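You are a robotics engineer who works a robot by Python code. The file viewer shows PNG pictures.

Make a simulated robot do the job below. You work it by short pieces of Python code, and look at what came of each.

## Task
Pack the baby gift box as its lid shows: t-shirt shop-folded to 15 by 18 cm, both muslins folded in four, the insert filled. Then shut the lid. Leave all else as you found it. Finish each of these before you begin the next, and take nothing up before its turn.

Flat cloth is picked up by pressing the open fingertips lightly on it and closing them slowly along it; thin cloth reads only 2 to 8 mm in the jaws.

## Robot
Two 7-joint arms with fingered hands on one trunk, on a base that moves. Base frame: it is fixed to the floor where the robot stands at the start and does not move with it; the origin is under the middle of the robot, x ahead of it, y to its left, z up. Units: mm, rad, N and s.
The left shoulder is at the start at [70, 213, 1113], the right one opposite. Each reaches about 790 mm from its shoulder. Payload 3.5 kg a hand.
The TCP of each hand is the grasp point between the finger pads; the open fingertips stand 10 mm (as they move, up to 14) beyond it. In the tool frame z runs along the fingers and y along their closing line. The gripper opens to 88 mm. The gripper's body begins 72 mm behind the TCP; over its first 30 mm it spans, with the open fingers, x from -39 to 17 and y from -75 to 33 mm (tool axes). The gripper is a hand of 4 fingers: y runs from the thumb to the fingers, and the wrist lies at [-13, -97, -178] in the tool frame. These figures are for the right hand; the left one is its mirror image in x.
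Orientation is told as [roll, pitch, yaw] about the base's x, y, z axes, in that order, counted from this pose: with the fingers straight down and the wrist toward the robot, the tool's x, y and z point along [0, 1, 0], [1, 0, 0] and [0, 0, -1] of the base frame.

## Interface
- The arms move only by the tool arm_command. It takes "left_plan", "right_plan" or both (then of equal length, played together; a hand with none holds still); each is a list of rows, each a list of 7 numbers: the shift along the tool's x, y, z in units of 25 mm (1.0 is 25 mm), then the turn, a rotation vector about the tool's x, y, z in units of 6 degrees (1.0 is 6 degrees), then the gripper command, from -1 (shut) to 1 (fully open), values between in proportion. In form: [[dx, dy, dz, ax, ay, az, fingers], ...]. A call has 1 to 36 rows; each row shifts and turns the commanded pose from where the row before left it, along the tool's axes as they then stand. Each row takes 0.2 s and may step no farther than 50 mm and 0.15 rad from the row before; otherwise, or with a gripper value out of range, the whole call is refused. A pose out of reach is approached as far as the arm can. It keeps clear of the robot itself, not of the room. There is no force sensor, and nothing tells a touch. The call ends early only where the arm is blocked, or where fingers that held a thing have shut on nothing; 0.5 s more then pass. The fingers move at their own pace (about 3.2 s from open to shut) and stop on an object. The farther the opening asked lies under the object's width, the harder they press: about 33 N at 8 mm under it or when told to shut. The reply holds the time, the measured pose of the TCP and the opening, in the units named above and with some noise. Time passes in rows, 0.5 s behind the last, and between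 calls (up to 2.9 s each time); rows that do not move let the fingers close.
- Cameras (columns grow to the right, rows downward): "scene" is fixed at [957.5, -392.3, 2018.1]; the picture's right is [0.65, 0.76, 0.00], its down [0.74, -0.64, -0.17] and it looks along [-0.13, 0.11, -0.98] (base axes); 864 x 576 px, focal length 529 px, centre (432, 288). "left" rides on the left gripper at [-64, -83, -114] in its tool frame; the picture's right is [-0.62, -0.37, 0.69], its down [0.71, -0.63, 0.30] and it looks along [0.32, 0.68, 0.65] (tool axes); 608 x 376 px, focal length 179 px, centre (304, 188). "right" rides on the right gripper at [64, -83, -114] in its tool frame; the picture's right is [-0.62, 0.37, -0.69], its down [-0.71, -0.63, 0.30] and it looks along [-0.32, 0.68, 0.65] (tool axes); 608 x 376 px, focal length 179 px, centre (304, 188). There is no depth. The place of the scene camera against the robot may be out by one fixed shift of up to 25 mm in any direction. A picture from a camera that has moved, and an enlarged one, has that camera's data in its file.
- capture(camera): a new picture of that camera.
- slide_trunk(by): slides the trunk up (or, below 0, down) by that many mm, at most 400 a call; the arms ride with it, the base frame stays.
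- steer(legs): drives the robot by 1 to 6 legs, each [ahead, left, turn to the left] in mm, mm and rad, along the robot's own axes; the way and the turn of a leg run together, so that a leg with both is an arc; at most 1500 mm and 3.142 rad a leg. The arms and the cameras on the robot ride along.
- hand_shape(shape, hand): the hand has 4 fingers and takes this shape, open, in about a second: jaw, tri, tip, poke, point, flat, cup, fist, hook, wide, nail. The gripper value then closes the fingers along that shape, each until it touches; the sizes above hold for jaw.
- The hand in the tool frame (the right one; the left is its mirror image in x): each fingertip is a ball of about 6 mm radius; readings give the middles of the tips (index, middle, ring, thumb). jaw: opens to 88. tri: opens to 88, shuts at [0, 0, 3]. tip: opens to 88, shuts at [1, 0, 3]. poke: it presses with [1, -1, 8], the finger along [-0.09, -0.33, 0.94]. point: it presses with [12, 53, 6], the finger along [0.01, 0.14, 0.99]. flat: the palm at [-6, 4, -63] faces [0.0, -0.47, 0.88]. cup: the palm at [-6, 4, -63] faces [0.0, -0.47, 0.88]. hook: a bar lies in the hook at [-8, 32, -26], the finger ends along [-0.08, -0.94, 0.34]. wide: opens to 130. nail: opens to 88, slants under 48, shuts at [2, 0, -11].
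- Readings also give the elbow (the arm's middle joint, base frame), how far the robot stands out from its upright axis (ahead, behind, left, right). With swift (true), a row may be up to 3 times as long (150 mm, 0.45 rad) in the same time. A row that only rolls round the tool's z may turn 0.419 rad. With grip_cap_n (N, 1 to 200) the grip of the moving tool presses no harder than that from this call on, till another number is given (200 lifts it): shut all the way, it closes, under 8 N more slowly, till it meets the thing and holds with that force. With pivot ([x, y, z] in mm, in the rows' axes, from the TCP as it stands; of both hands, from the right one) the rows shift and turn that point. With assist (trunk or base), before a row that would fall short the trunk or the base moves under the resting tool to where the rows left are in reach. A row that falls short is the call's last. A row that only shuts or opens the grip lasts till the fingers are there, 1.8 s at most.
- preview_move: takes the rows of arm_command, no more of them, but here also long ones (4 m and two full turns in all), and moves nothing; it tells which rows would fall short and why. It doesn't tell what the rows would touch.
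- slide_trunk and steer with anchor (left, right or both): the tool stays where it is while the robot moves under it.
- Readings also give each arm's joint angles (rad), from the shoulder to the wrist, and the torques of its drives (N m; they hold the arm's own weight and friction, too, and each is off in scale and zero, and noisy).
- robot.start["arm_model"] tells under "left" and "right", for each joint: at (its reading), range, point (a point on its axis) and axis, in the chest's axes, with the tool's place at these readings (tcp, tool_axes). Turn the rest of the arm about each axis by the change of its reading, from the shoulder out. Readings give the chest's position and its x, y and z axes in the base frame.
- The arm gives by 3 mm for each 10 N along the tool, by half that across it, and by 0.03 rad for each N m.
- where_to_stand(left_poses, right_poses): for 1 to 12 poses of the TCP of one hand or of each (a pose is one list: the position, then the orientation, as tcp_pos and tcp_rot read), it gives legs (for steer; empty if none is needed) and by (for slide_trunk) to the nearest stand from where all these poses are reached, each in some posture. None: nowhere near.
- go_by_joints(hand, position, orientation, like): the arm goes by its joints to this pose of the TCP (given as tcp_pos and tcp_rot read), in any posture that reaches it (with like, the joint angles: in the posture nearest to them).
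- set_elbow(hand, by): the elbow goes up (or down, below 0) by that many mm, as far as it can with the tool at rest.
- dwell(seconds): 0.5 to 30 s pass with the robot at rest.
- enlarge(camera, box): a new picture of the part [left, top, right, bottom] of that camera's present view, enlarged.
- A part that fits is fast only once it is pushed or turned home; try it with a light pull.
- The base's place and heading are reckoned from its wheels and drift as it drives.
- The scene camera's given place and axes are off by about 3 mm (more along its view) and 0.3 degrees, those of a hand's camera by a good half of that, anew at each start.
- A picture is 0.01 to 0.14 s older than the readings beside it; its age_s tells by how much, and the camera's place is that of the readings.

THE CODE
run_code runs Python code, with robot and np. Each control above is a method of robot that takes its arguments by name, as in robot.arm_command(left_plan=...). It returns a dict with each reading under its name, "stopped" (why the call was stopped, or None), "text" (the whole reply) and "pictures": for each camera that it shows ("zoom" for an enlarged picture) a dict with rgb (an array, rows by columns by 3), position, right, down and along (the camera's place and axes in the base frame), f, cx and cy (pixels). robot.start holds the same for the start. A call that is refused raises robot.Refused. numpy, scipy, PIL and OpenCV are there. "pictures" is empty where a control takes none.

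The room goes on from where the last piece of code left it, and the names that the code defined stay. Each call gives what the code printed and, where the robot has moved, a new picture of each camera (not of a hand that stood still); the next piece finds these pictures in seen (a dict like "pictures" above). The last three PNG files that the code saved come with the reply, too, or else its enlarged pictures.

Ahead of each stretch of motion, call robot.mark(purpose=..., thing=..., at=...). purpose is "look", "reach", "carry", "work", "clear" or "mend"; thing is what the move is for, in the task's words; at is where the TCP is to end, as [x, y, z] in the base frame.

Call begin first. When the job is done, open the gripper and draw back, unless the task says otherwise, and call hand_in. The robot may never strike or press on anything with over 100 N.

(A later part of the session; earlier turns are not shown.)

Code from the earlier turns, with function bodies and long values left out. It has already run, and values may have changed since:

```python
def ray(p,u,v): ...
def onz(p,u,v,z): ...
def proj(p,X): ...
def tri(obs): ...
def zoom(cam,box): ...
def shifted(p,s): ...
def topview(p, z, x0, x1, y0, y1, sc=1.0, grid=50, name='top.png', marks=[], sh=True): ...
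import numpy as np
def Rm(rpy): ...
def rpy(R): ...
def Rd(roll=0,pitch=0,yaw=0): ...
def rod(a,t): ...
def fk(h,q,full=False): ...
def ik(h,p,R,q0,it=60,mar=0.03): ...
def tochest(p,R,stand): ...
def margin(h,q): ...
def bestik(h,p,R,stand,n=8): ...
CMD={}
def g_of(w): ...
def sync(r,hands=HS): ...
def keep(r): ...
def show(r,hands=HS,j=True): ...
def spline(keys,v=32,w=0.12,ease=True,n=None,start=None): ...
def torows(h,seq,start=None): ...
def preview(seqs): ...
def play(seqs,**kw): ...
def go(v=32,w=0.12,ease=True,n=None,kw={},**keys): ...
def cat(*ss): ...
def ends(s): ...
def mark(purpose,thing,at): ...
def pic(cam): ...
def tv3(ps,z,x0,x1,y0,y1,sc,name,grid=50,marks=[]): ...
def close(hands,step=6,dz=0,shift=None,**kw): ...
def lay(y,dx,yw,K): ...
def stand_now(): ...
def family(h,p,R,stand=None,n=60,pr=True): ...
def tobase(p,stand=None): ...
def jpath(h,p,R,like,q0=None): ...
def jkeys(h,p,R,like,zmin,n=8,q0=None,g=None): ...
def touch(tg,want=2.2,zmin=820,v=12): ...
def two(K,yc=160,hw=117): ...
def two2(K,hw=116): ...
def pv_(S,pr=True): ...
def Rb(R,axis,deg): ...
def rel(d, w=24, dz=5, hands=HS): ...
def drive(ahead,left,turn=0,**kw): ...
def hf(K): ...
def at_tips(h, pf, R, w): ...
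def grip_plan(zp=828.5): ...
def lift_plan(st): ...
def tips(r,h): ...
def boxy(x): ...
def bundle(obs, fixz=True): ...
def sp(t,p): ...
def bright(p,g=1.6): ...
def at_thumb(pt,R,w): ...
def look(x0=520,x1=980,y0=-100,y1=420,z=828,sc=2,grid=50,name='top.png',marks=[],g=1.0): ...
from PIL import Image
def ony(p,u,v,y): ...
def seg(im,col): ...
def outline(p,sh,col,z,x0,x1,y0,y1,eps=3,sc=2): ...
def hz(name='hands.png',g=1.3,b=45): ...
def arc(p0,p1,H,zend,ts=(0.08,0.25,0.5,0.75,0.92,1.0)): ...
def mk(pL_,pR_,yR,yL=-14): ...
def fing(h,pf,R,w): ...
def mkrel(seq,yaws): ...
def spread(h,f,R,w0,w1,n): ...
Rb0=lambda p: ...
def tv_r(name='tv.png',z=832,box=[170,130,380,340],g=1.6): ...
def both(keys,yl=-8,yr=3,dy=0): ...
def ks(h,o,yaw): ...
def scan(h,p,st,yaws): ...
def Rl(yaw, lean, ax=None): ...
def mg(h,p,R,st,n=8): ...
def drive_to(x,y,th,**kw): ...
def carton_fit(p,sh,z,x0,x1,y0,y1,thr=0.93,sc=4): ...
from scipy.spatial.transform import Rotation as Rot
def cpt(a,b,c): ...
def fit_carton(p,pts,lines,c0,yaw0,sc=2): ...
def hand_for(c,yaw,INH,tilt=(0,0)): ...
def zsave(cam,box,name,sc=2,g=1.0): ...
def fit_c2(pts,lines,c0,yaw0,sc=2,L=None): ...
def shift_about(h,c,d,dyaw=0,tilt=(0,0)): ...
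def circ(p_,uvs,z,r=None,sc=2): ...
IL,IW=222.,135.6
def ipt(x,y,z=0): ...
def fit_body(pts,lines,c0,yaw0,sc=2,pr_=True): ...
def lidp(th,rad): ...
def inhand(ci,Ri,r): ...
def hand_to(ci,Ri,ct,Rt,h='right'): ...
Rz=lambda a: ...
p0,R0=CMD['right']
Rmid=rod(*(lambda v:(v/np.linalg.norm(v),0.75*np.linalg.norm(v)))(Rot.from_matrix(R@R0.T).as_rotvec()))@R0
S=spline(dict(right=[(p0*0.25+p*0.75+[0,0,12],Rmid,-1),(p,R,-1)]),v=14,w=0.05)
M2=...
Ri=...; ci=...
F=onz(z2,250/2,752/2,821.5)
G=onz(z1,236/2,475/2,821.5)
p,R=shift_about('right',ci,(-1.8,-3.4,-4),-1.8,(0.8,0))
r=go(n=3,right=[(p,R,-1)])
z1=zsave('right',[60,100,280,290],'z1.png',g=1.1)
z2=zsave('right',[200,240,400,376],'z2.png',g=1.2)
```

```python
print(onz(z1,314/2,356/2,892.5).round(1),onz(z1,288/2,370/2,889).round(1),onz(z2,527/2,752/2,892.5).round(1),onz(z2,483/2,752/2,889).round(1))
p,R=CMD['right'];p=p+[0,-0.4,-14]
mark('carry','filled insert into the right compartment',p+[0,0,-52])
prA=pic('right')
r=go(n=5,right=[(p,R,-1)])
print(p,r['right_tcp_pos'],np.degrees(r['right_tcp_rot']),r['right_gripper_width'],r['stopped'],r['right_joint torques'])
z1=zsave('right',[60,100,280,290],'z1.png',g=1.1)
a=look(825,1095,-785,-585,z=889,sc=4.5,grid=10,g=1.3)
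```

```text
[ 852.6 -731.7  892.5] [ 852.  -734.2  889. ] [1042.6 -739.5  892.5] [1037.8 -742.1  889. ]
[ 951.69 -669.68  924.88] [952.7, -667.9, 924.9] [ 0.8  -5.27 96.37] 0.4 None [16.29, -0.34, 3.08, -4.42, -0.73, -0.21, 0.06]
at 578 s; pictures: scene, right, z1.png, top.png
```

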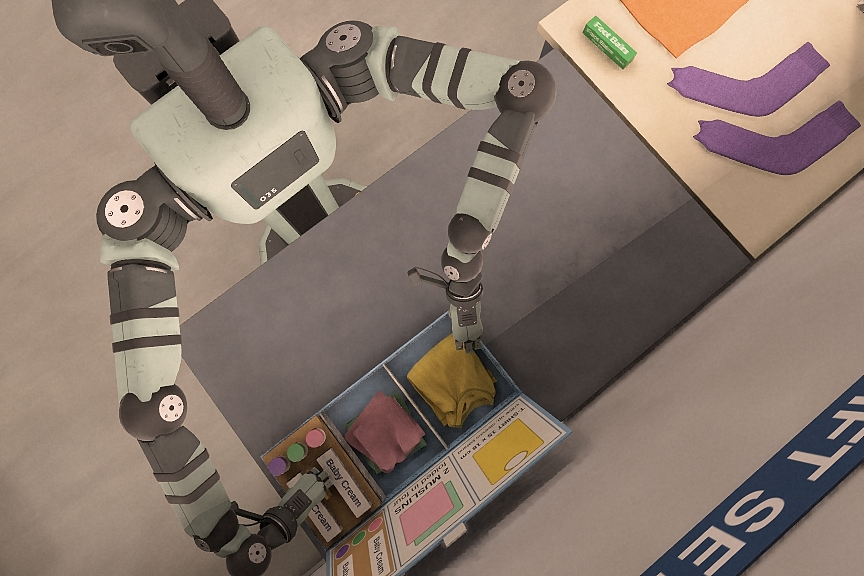

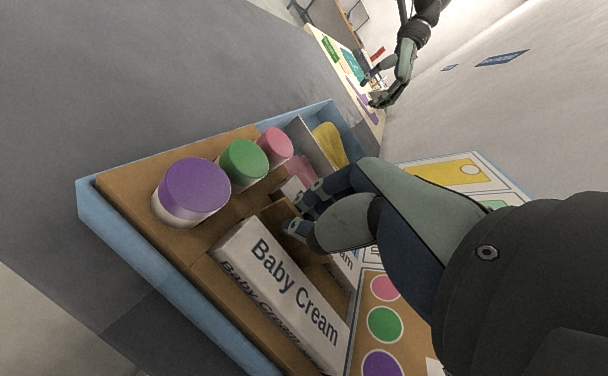

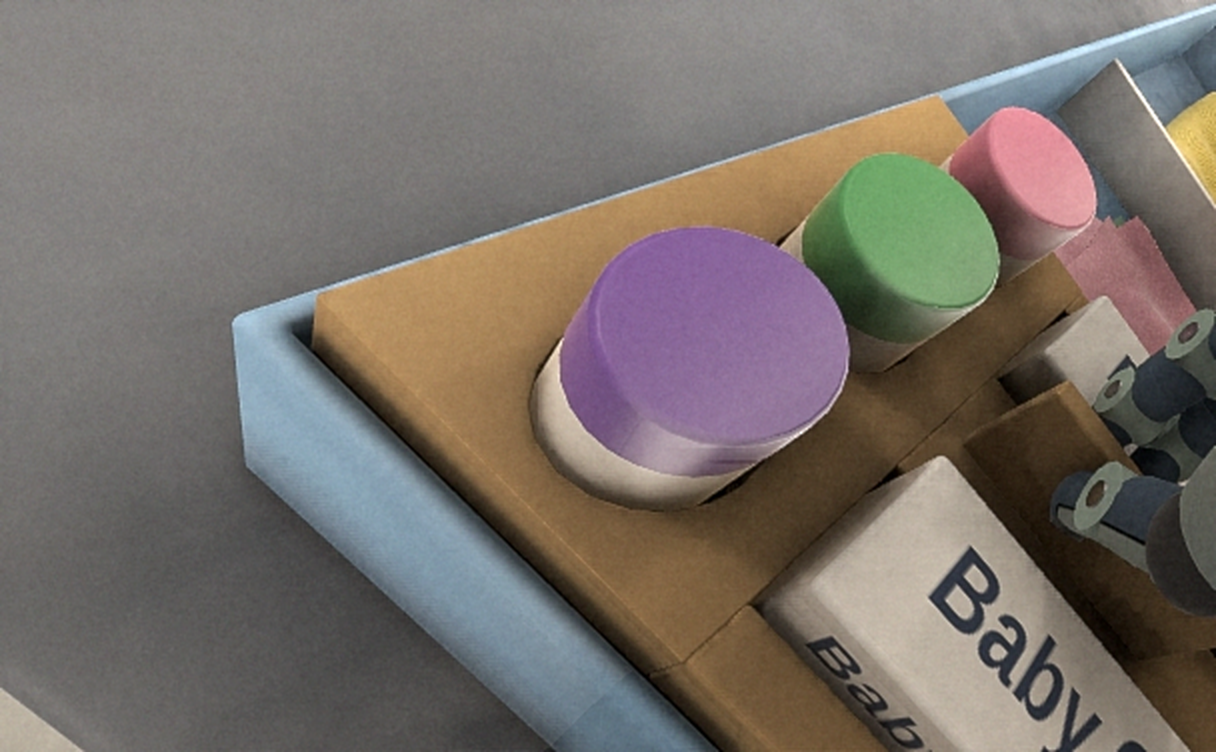

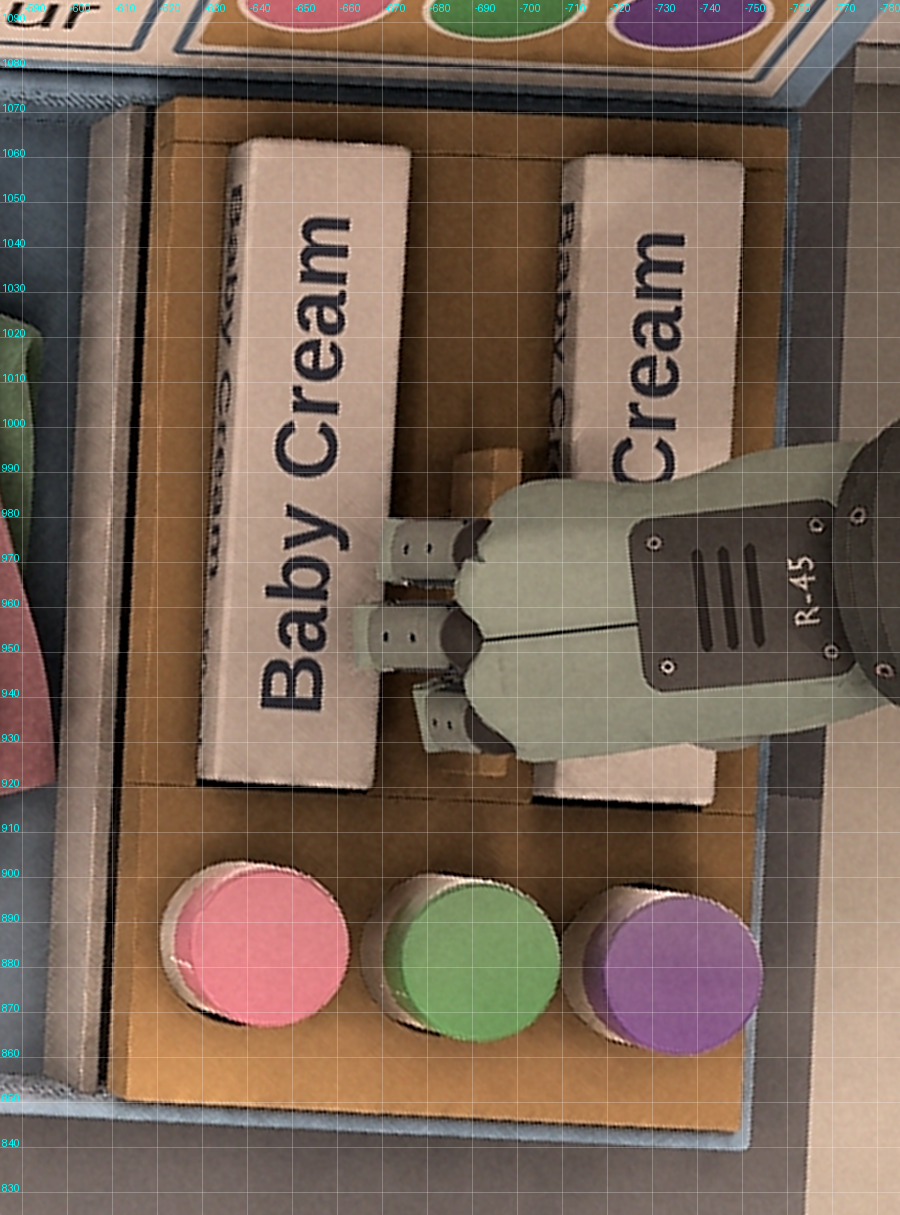

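```python
p,R=CMD['right'];p=p+[0,0,-50]
mark('carry','filled insert into the right compartment',p)
r=go(n=11,right=[(p,R,-1)])
print(p,r['right_tcp_pos'],np.degrees(r['right_tcp_rot']),r['right_gripper_width'],r['stopped'],r['right_joint torques'])
z1=zsave('right',[60,80,280,290],'z1.png',g=1.1)
a=look(825,1095,-785,-585,z=846,sc=4.5,grid=10,g=1.3)
```

```text
[ 951.69 -669.68  874.88] [953.5, -669.2, 892.2] [ 0.   -5.39 96.37] 1.7 None [1.53, -2.02, -1.65, 1.73, 0.42, 1.67, -0.29]
at 580 s; pictures: scene, right, z1.png, top.png
```

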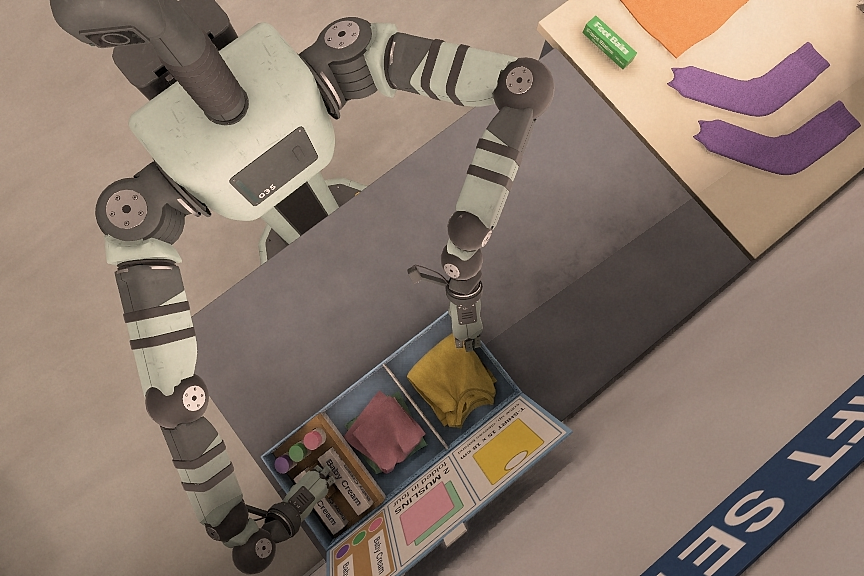

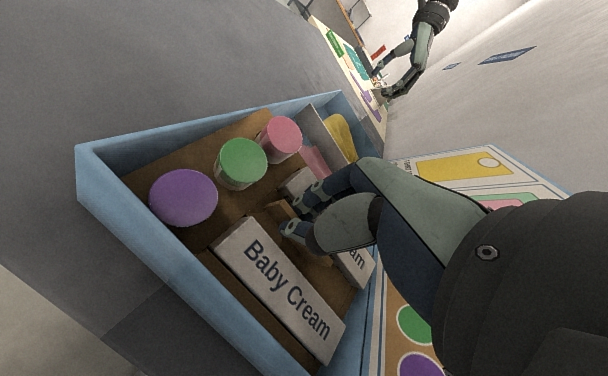

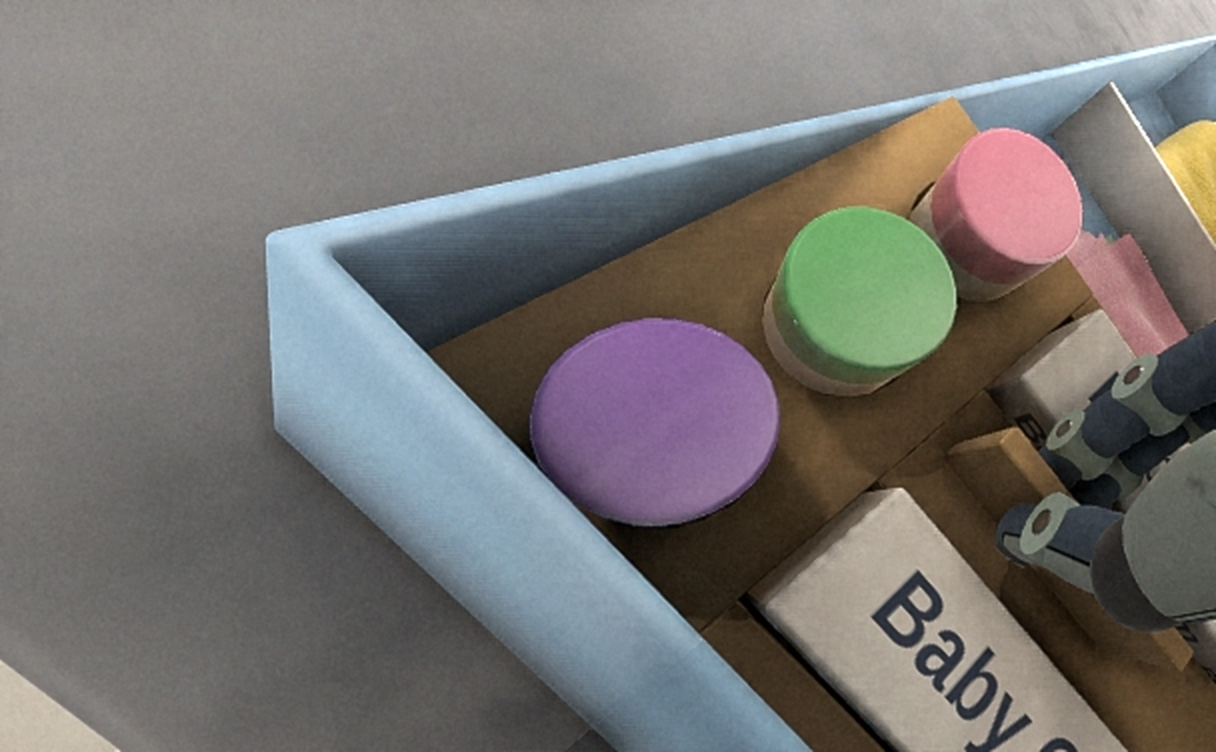

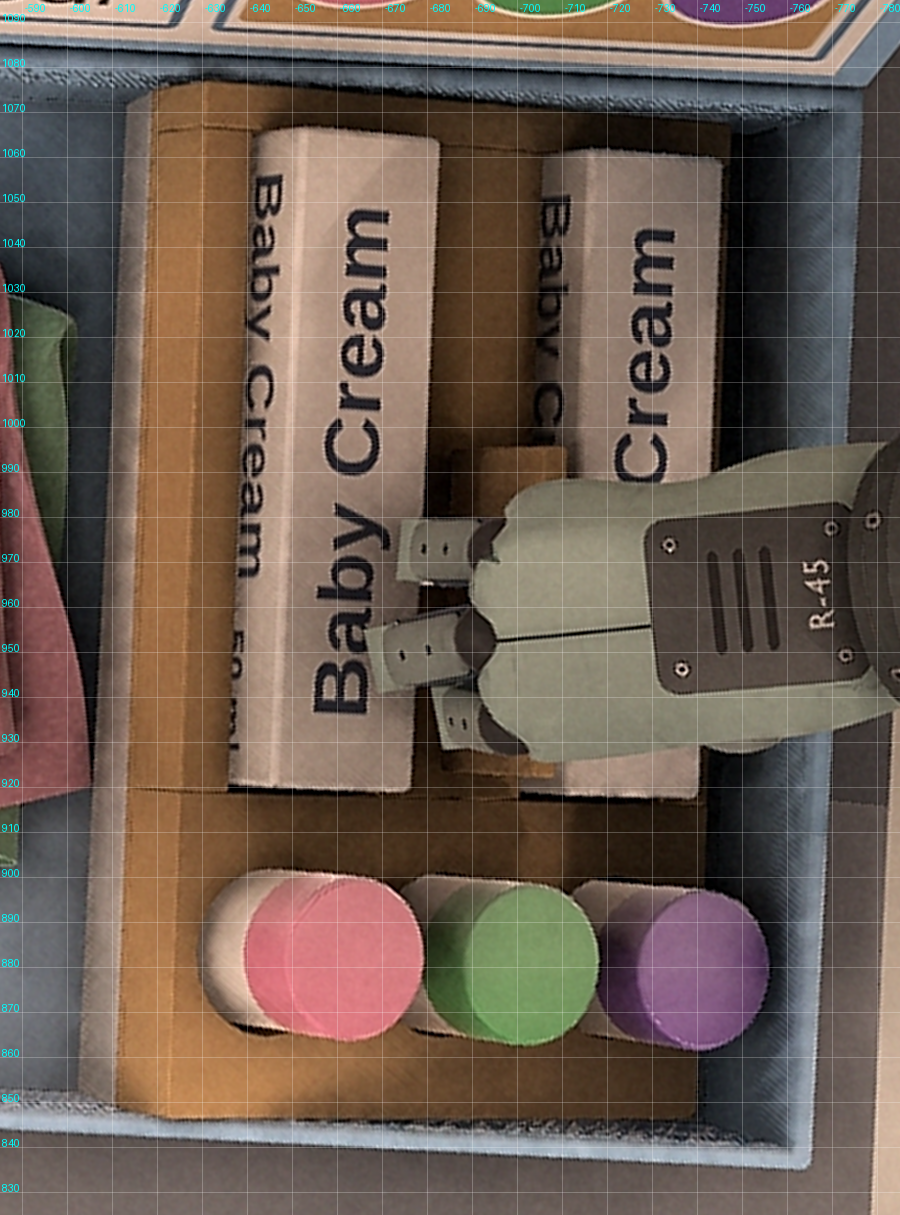

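```python
p,R=CMD['right'];p=np.array([p[0],p[1]-1.5,919.])
mark('mend','insert caught on the divider',p)
r=go(n=7,right=[(p,R,-1)])
print(p,r['right_tcp_pos'],np.degrees(r['right_tcp_rot']),r['right_gripper_width'],r['stopped'],r['right_joint torques'],tips(r,'right'))
z1=zsave('right',[60,80,280,290],'z1.png',g=1.1)
z2=zsave('right',[200,240,400,376],'z2.png',g=1.2)
a=look(825,1095,-785,-585,z=889,sc=4.5,grid=10,g=1.3)
```

```text
[ 951.69 -671.18  919.  ] [952.9, -669.0, 918.9] [ 0.69 -5.33 96.49] 0.3 None [16.32, -0.25, 3.28, -4.81, -0.59, -0.26, 0.12] [[ 947.  -664.5  916.5]
 [ 959.5 -663.8  916.8]
 [ 974.5 -665.   919.1]
 [ 951.7 -676.2  916.1]]
at 582 s; pictures: scene, right, z1.png, z2.png, top.png
```

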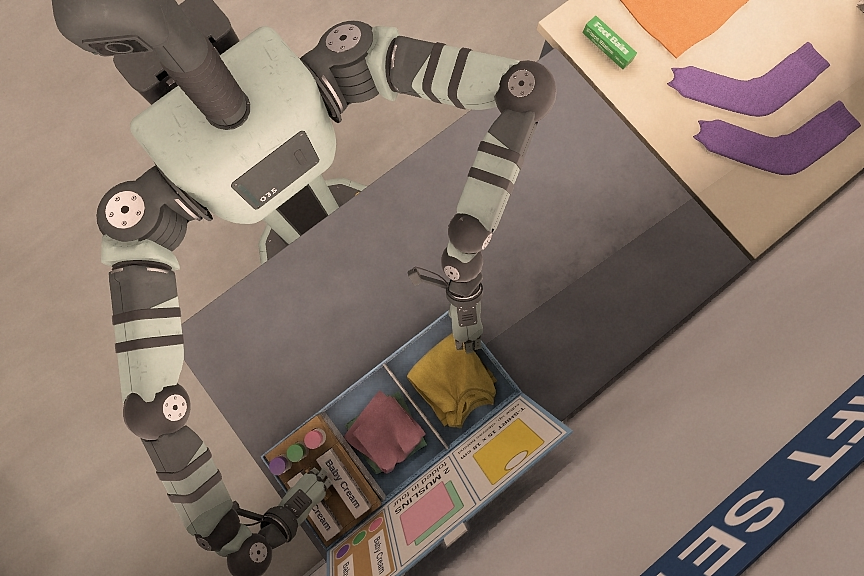

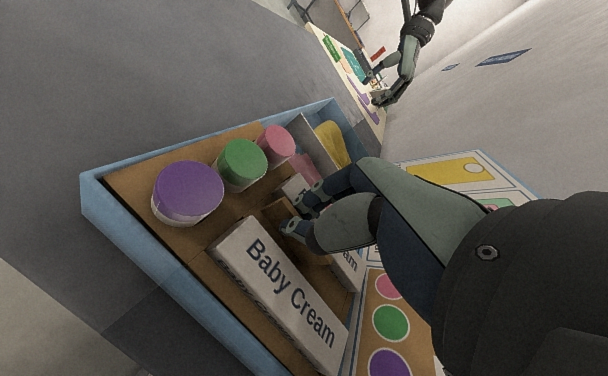

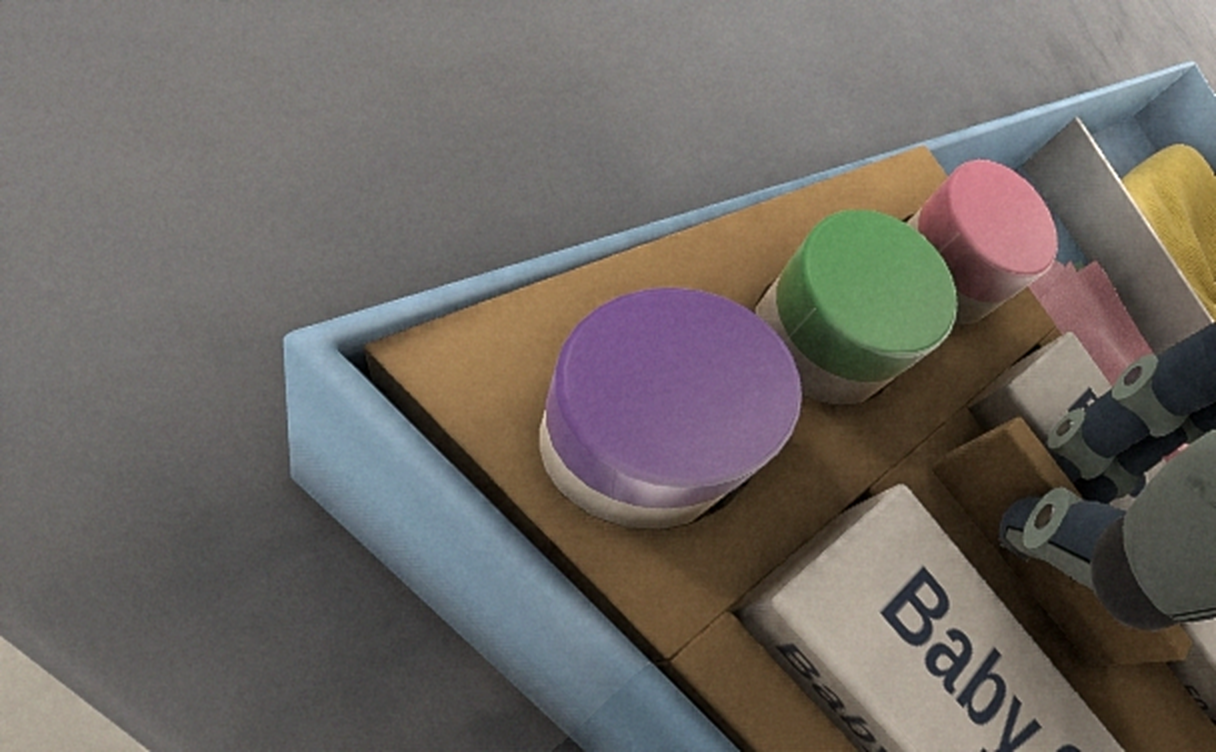

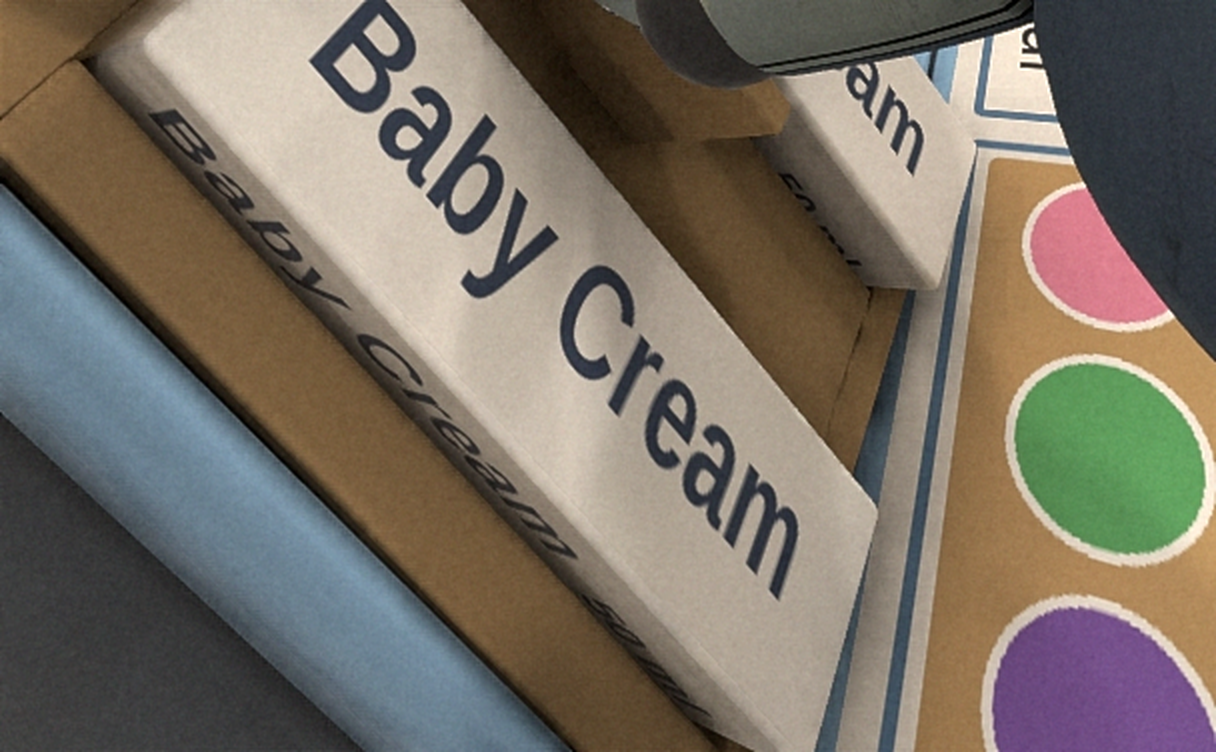

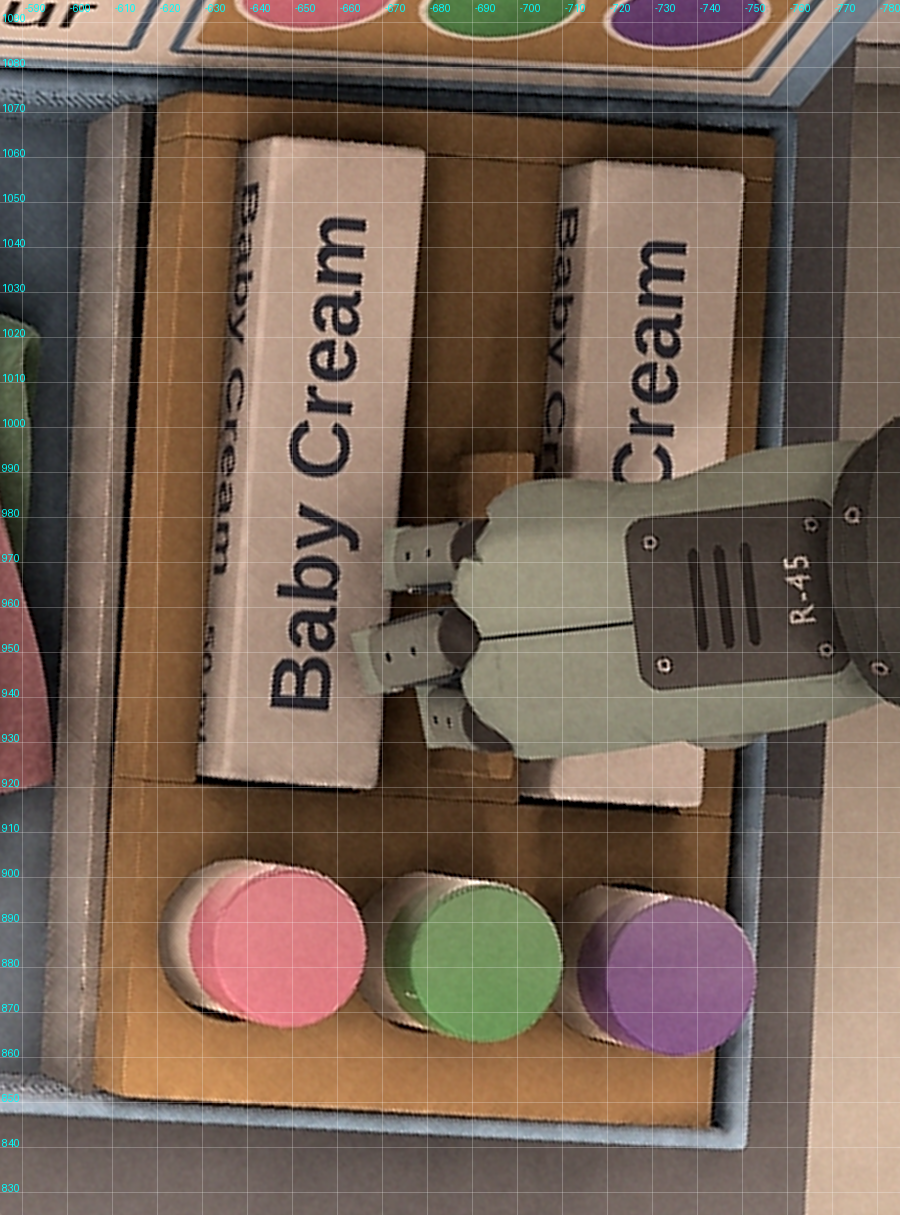

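```python
ci,Ri=fit_body([(z1,M2['nr'],(364,347)),(z1,M2['nl'],(927,145)),(z1,M2['seam'],(668,660)),(z1,M2['snr'],(731,611)),(z2,M2['lfr'],(870,291))],[(z2,M2['snr'],M2['sfr'],(715,752)),(z2,M2['nr'],ipt(IL,0),(612,752))],(966,-666,892),-2)
for k in ('nr','nrb','frb'): print(k,(ci+Ri@M2[k]).round(1))
z=889;A=onz(z1,283/2,335/2,z);B=onz(z1,335/2,347/2,z);C=onz(z2,574/2,752/2,z);print(A.round(1),B.round(1),C.round(1),np.degrees(np.arctan2(*(C-B)[1::-1])).round(2))
# scene check: top corners at plane 889
cam=np.array(a['position']);Q={'nl':(851.0,-613.2),'nr':(844.4,-742.8),'fl':(1074.3,-627.5),'fr':(1064.3,-757.3)}
for k,m in dict(nl=ipt(0,IW),nr=ipt(0,0),fl=ipt(IL,IW),fr=ipt(IL,0)).items():
    zz=(ci+Ri@m)[2];q=np.r_[Q[k],889];print(k,(cam+(q-cam)*(cam[2]-zz)/(cam[2]-889)).round(1))
```

```text
res [ 0.32  0.29 -0.92 -0.79  0.6   0.19  0.46 -0.66 -0.21 -0.36  2.18 -3.25]
c [ 965.3 -667.8  892.2] rpy [ 6.76 -0.96 -2.99]
nr [ 851.1 -729.3  882.3]
nrb [ 851.6 -726.9  862.5]
frb [1073.2 -738.5  866.2]
[ 847.7 -736.8  889. ] [ 851.8 -733.6  889. ] [1035.4 -740.9  889. ] -2.26
nl [ 851.9 -611.3  898.3]
nr [ 843.7 -744.9  882.3]
fl [1072.9 -624.7  902. ]
fr [1064.6 -758.3  886. ]
at 582 s; pictures: none, as the robot has not moved
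```

```python
p,R=shift_about('right',ci,(0,-0.6,2),0.7,(-8.0,0.9))
mark('mend','insert caught on the divider',p)
r=go(n=5,right=[(p,R,-1)])
print(p,r['right_tcp_pos'],np.degrees(r['right_tcp_rot']),r['right_gripper_width'],r['stopped'],r['right_joint torques'])
z1=zsave('right',[60,80,280,290],'z1.png',g=1.1)
z2=zsave('right',[200,240,400,376],'z2.png',g=1.2)
a1=look(835,875,-765,-595,z=889,sc=8,grid=5,g=1.3,name='c1.png')
a2=look(1050,1090,-775,-605,z=889,sc=8,grid=5,g=1.5,name='c2.png')
Image.fromarray(np.vstack([np.array(Image.open('c2.png')),np.array(Image.open('c1.png'))])).save('c.png')
Image.open('z1.png').save('z1b.png');Image.open('z2.png').save('z2b.png')
```

```text
[ 952.12 -668.18  921.42] [952.8, -666.5, 921.4] [ 2.18  2.29 97.  ] 0.0 None [16.0, 0.14, 2.61, -5.42, -0.44, -0.11, 0.1]
at 584 s; pictures: scene, right, c.png, z1b.png, z2b.png
```

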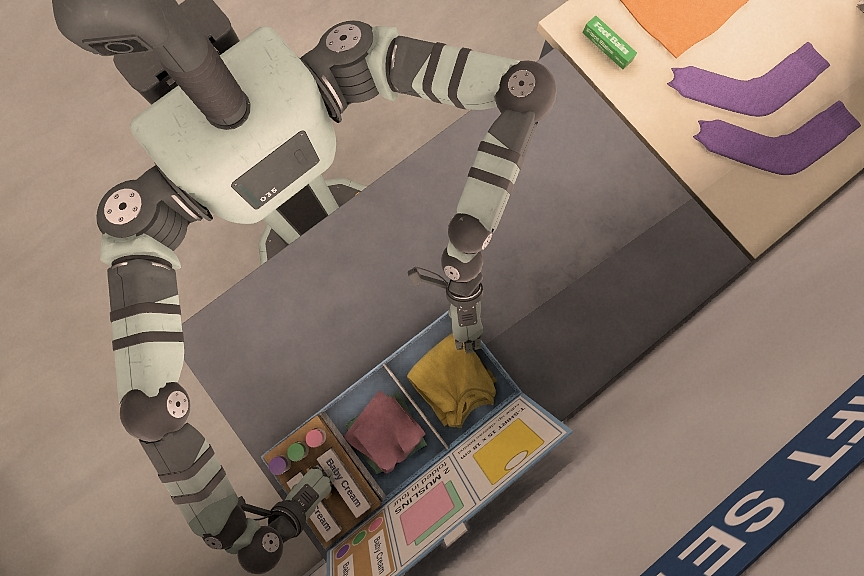

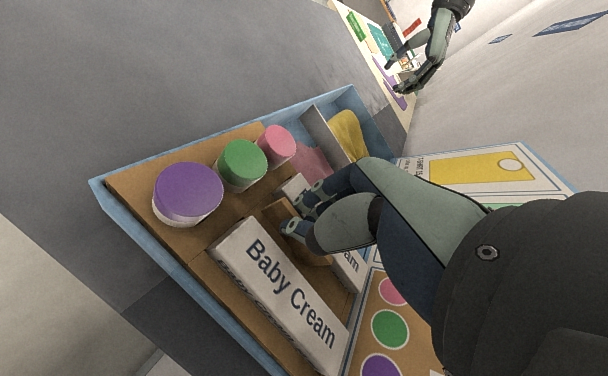

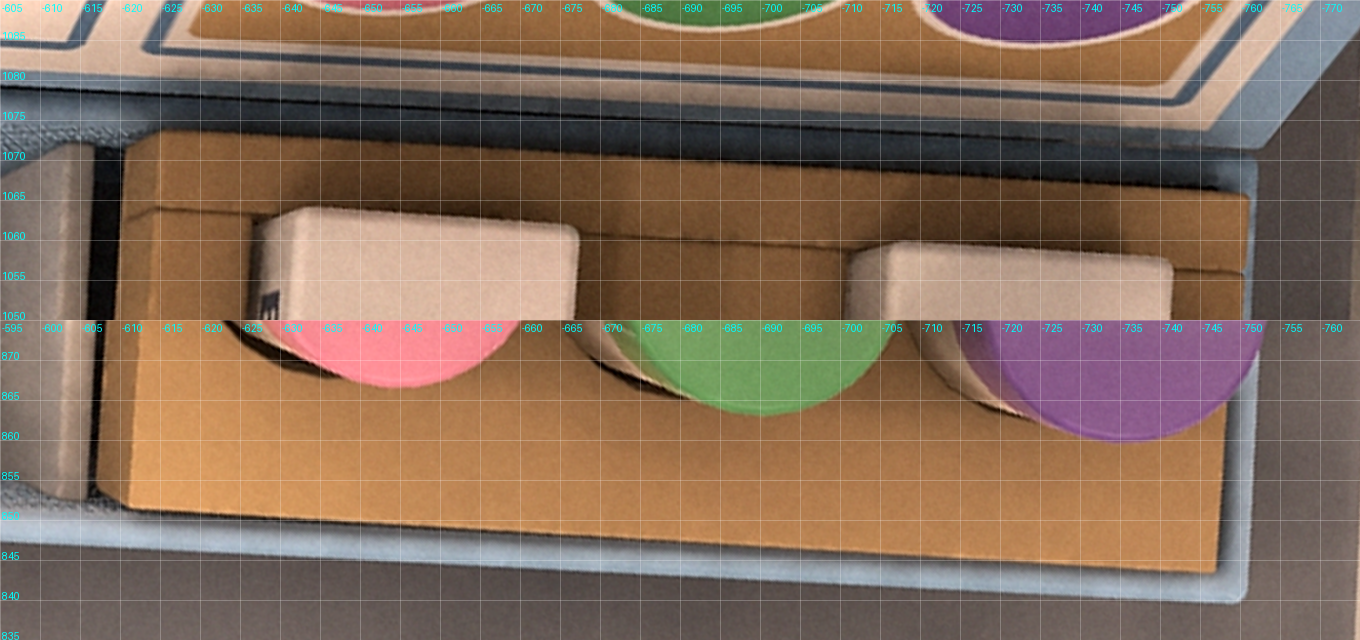

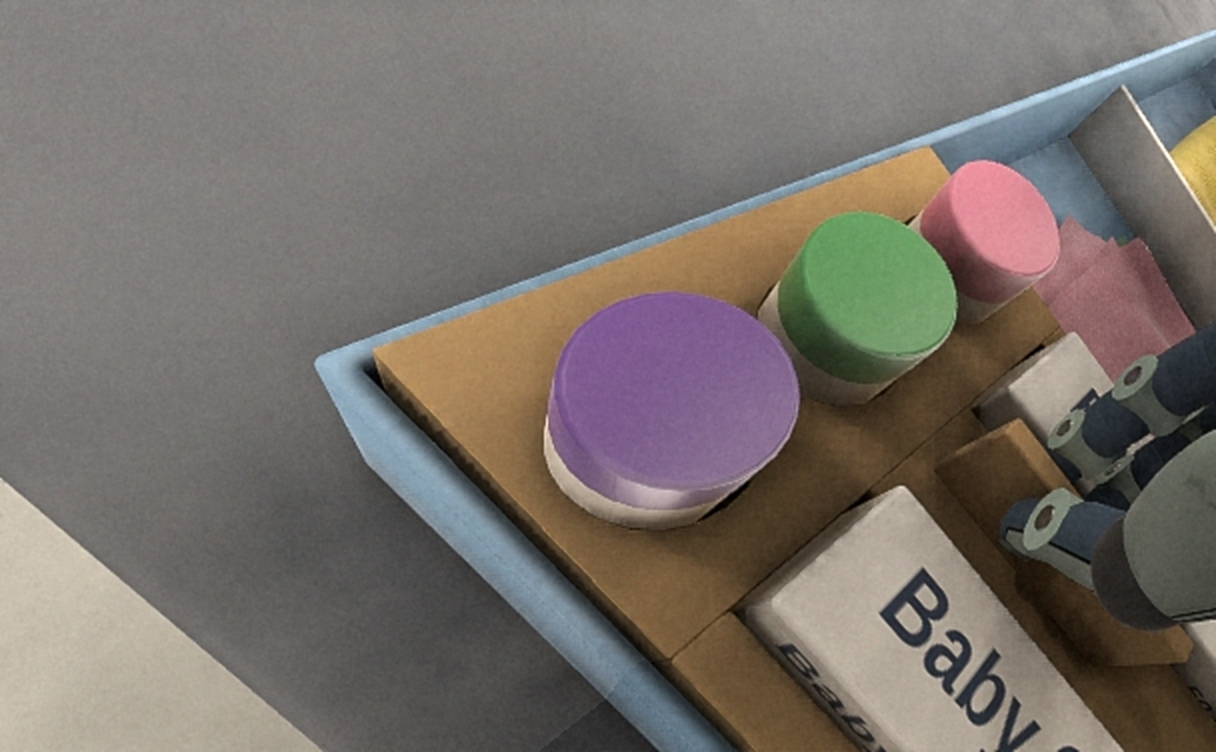

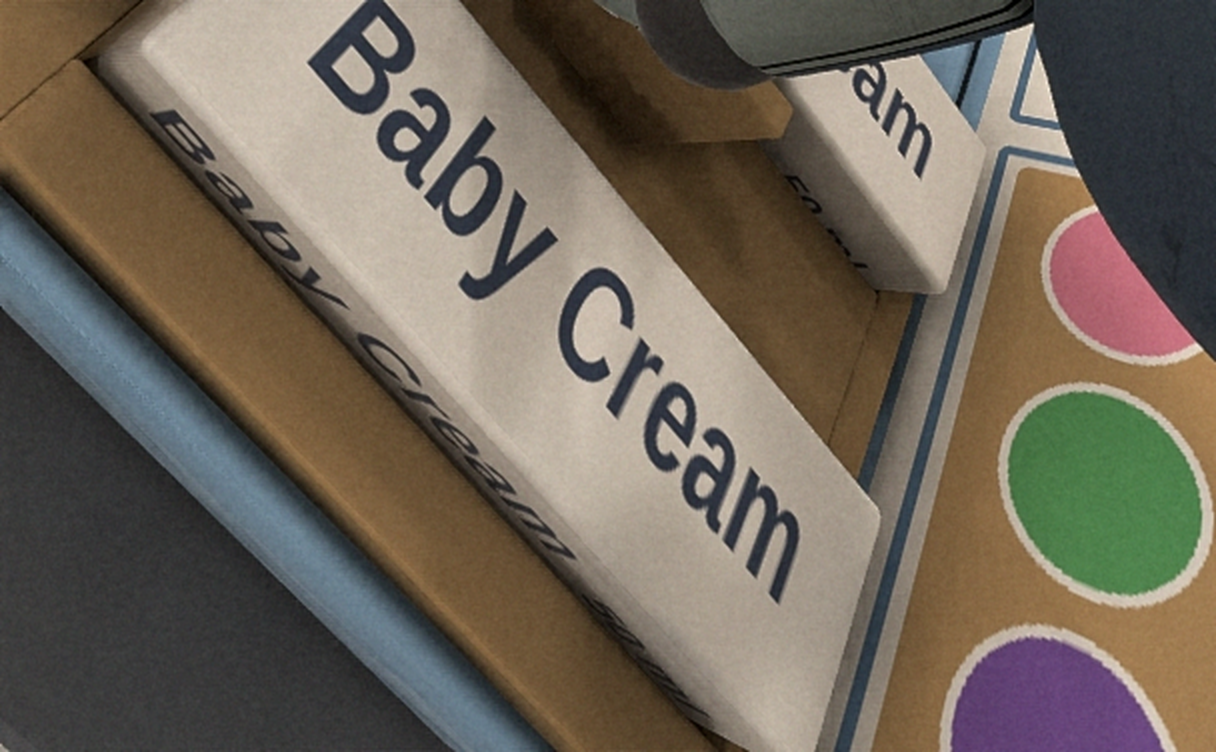

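```python
ci=np.array([965.3,-668,894.])
p,R=shift_about('right',ci,(0,-0.8,0),0.65,(0,0))
mark('carry','filled insert into the right compartment',p+[0,0,-46])
r=go(n=6,right=[(p+[0,0,-1],R,-1),(p+[0,0,-13],R,-1)])
print(CMD['right'][0],r['right_tcp_pos'],np.degrees(r['right_tcp_rot']),r['right_gripper_width'],r['stopped'],r['right_joint torques'])
z1=zsave('right',[60,80,280,290],'z1.png',g=1.1)
a1=look(835,875,-765,-595,z=889,sc=8,grid=5,g=1.3,name='c1.png')
a2=look(1050,1090,-775,-605,z=889,sc=8,grid=5,g=1.5,name='c2.png')
Image.fromarray(np.vstack([np.array(Image.open('c2.png')),np.array(Image.open('c1.png'))])).save('c.png')
import os;os.remove('c1.png');os.remove('c2.png')
```

```text
[ 952.12 -669.12  908.42] [952.4, -667.2, 908.8] [ 2.52  2.35 97.57] 0.0 None [16.43, 0.37, 1.83, -4.83, -0.47, -0.19, 0.13]
at 586 s; pictures: scene, right, z1.png, c.png
```

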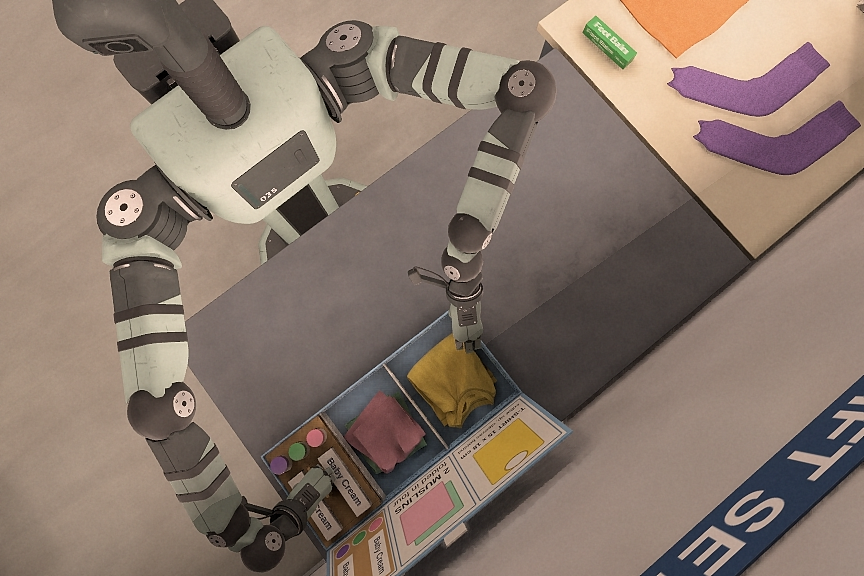

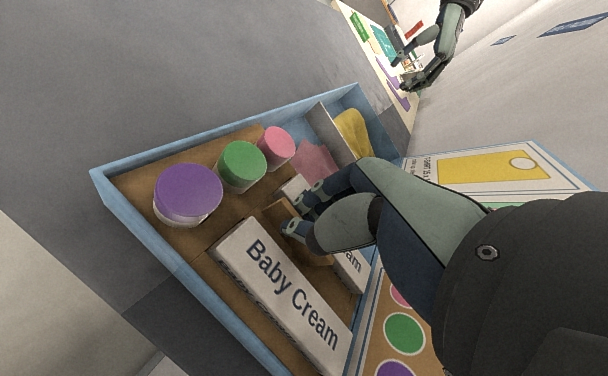

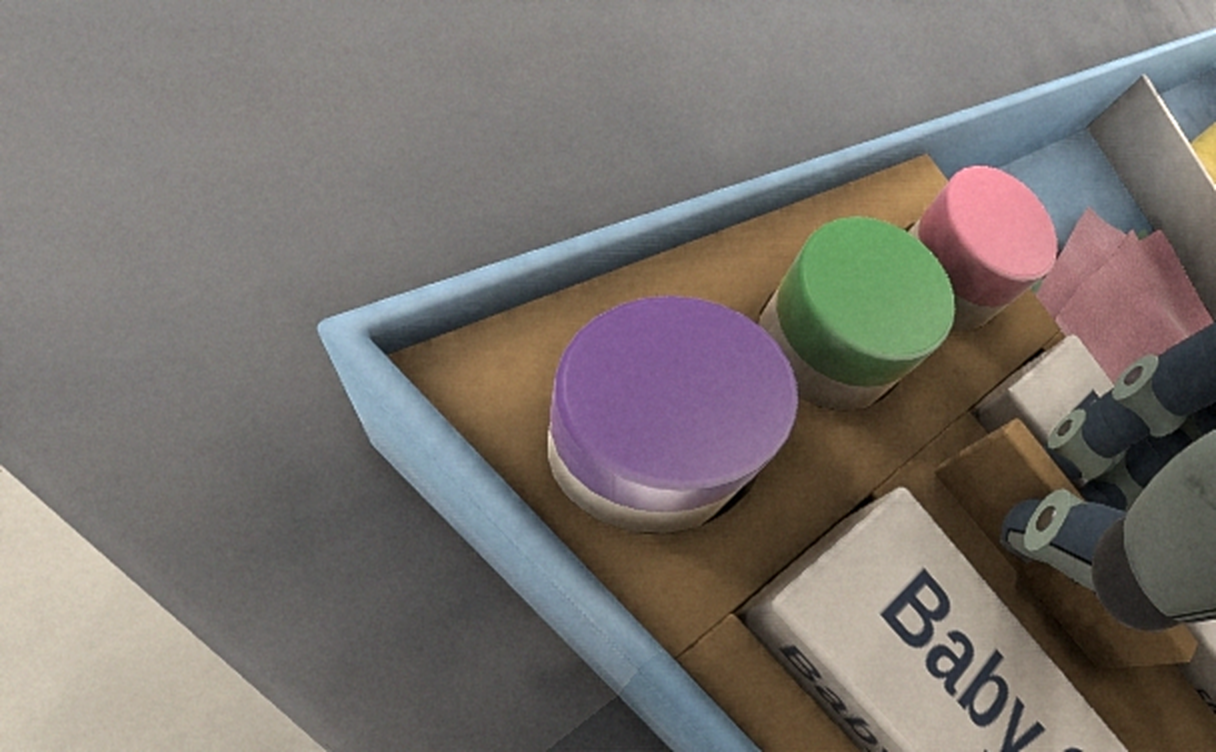

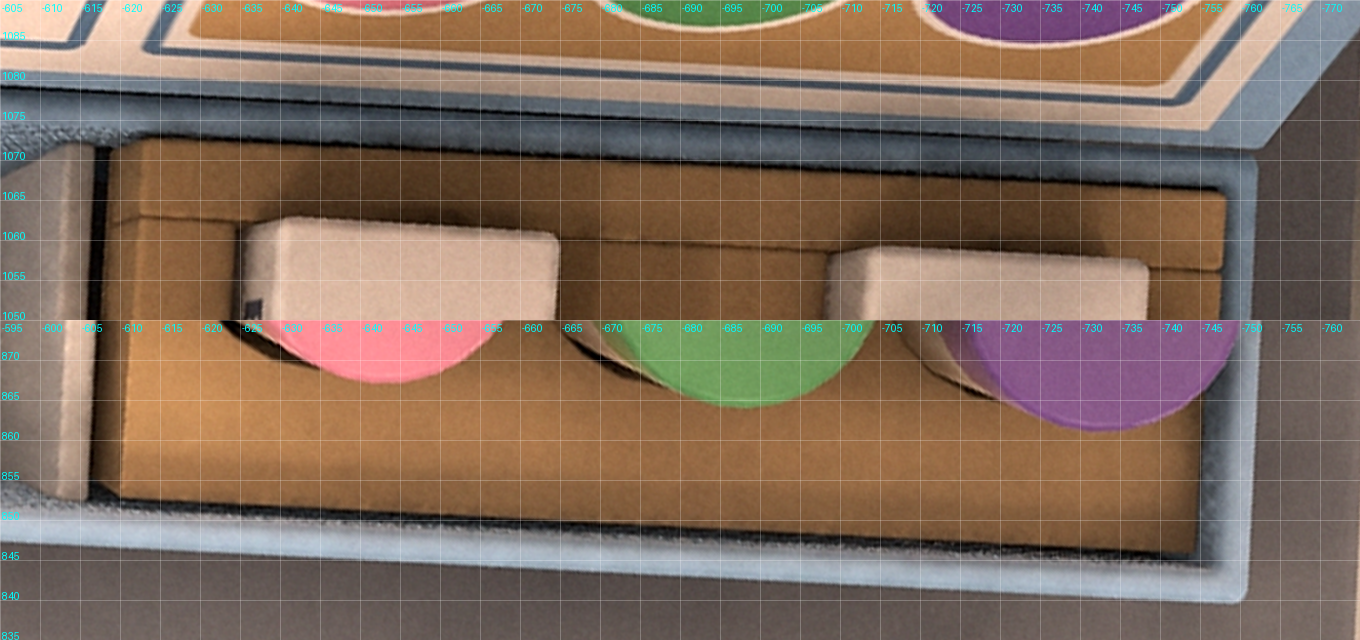

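```python
p,R=CMD['right']
mark('carry','filled insert into the right compartment',p+[0,0,-35])
for dz in (-16,-30,-35.5):
    r=go(n=4 if dz>-35 else 2,right=[(p+[0,0,dz],R,-1)])
    print(CMD['right'][0],r['right_tcp_pos'],np.degrees(r['right_tcp_rot']),r['right_gripper_width'],r['stopped'],r['right_joint torques'])
    if r['right_joint torques'][0]<14 or r['right_tcp_pos'][2]-CMD['right'][0][2]>1.8: break
z1=zsave('right',[60,60,300,290],'z1.png',g=1.2)
a=look(825,1095,-785,-585,z=846,sc=4.5,grid=10,g=1.4)
```

```text
[ 952.12 -669.12  892.42] [952.7, -667.2, 892.6] [ 2.58  2.29 97.52] 0.5 None [16.11, 0.8, 1.57, -5.33, -0.32, -0.2, 0.04]
[ 952.12 -669.12  878.42] [952.6, -667.1, 878.4] [ 2.46  2.29 97.63] 0.3 None [16.85, 1.23, 1.43, -4.71, -0.48, -0.12, 0.1]
[ 952.12 -669.12  872.92] [952.9, -667.5, 873.1] [ 2.58  2.29 97.57] 0.3 None [16.32, 1.13, 1.81, -4.35, -0.63, -0.2, 0.12]
at 589 s; pictures: scene, right, z1.png, top.png
```

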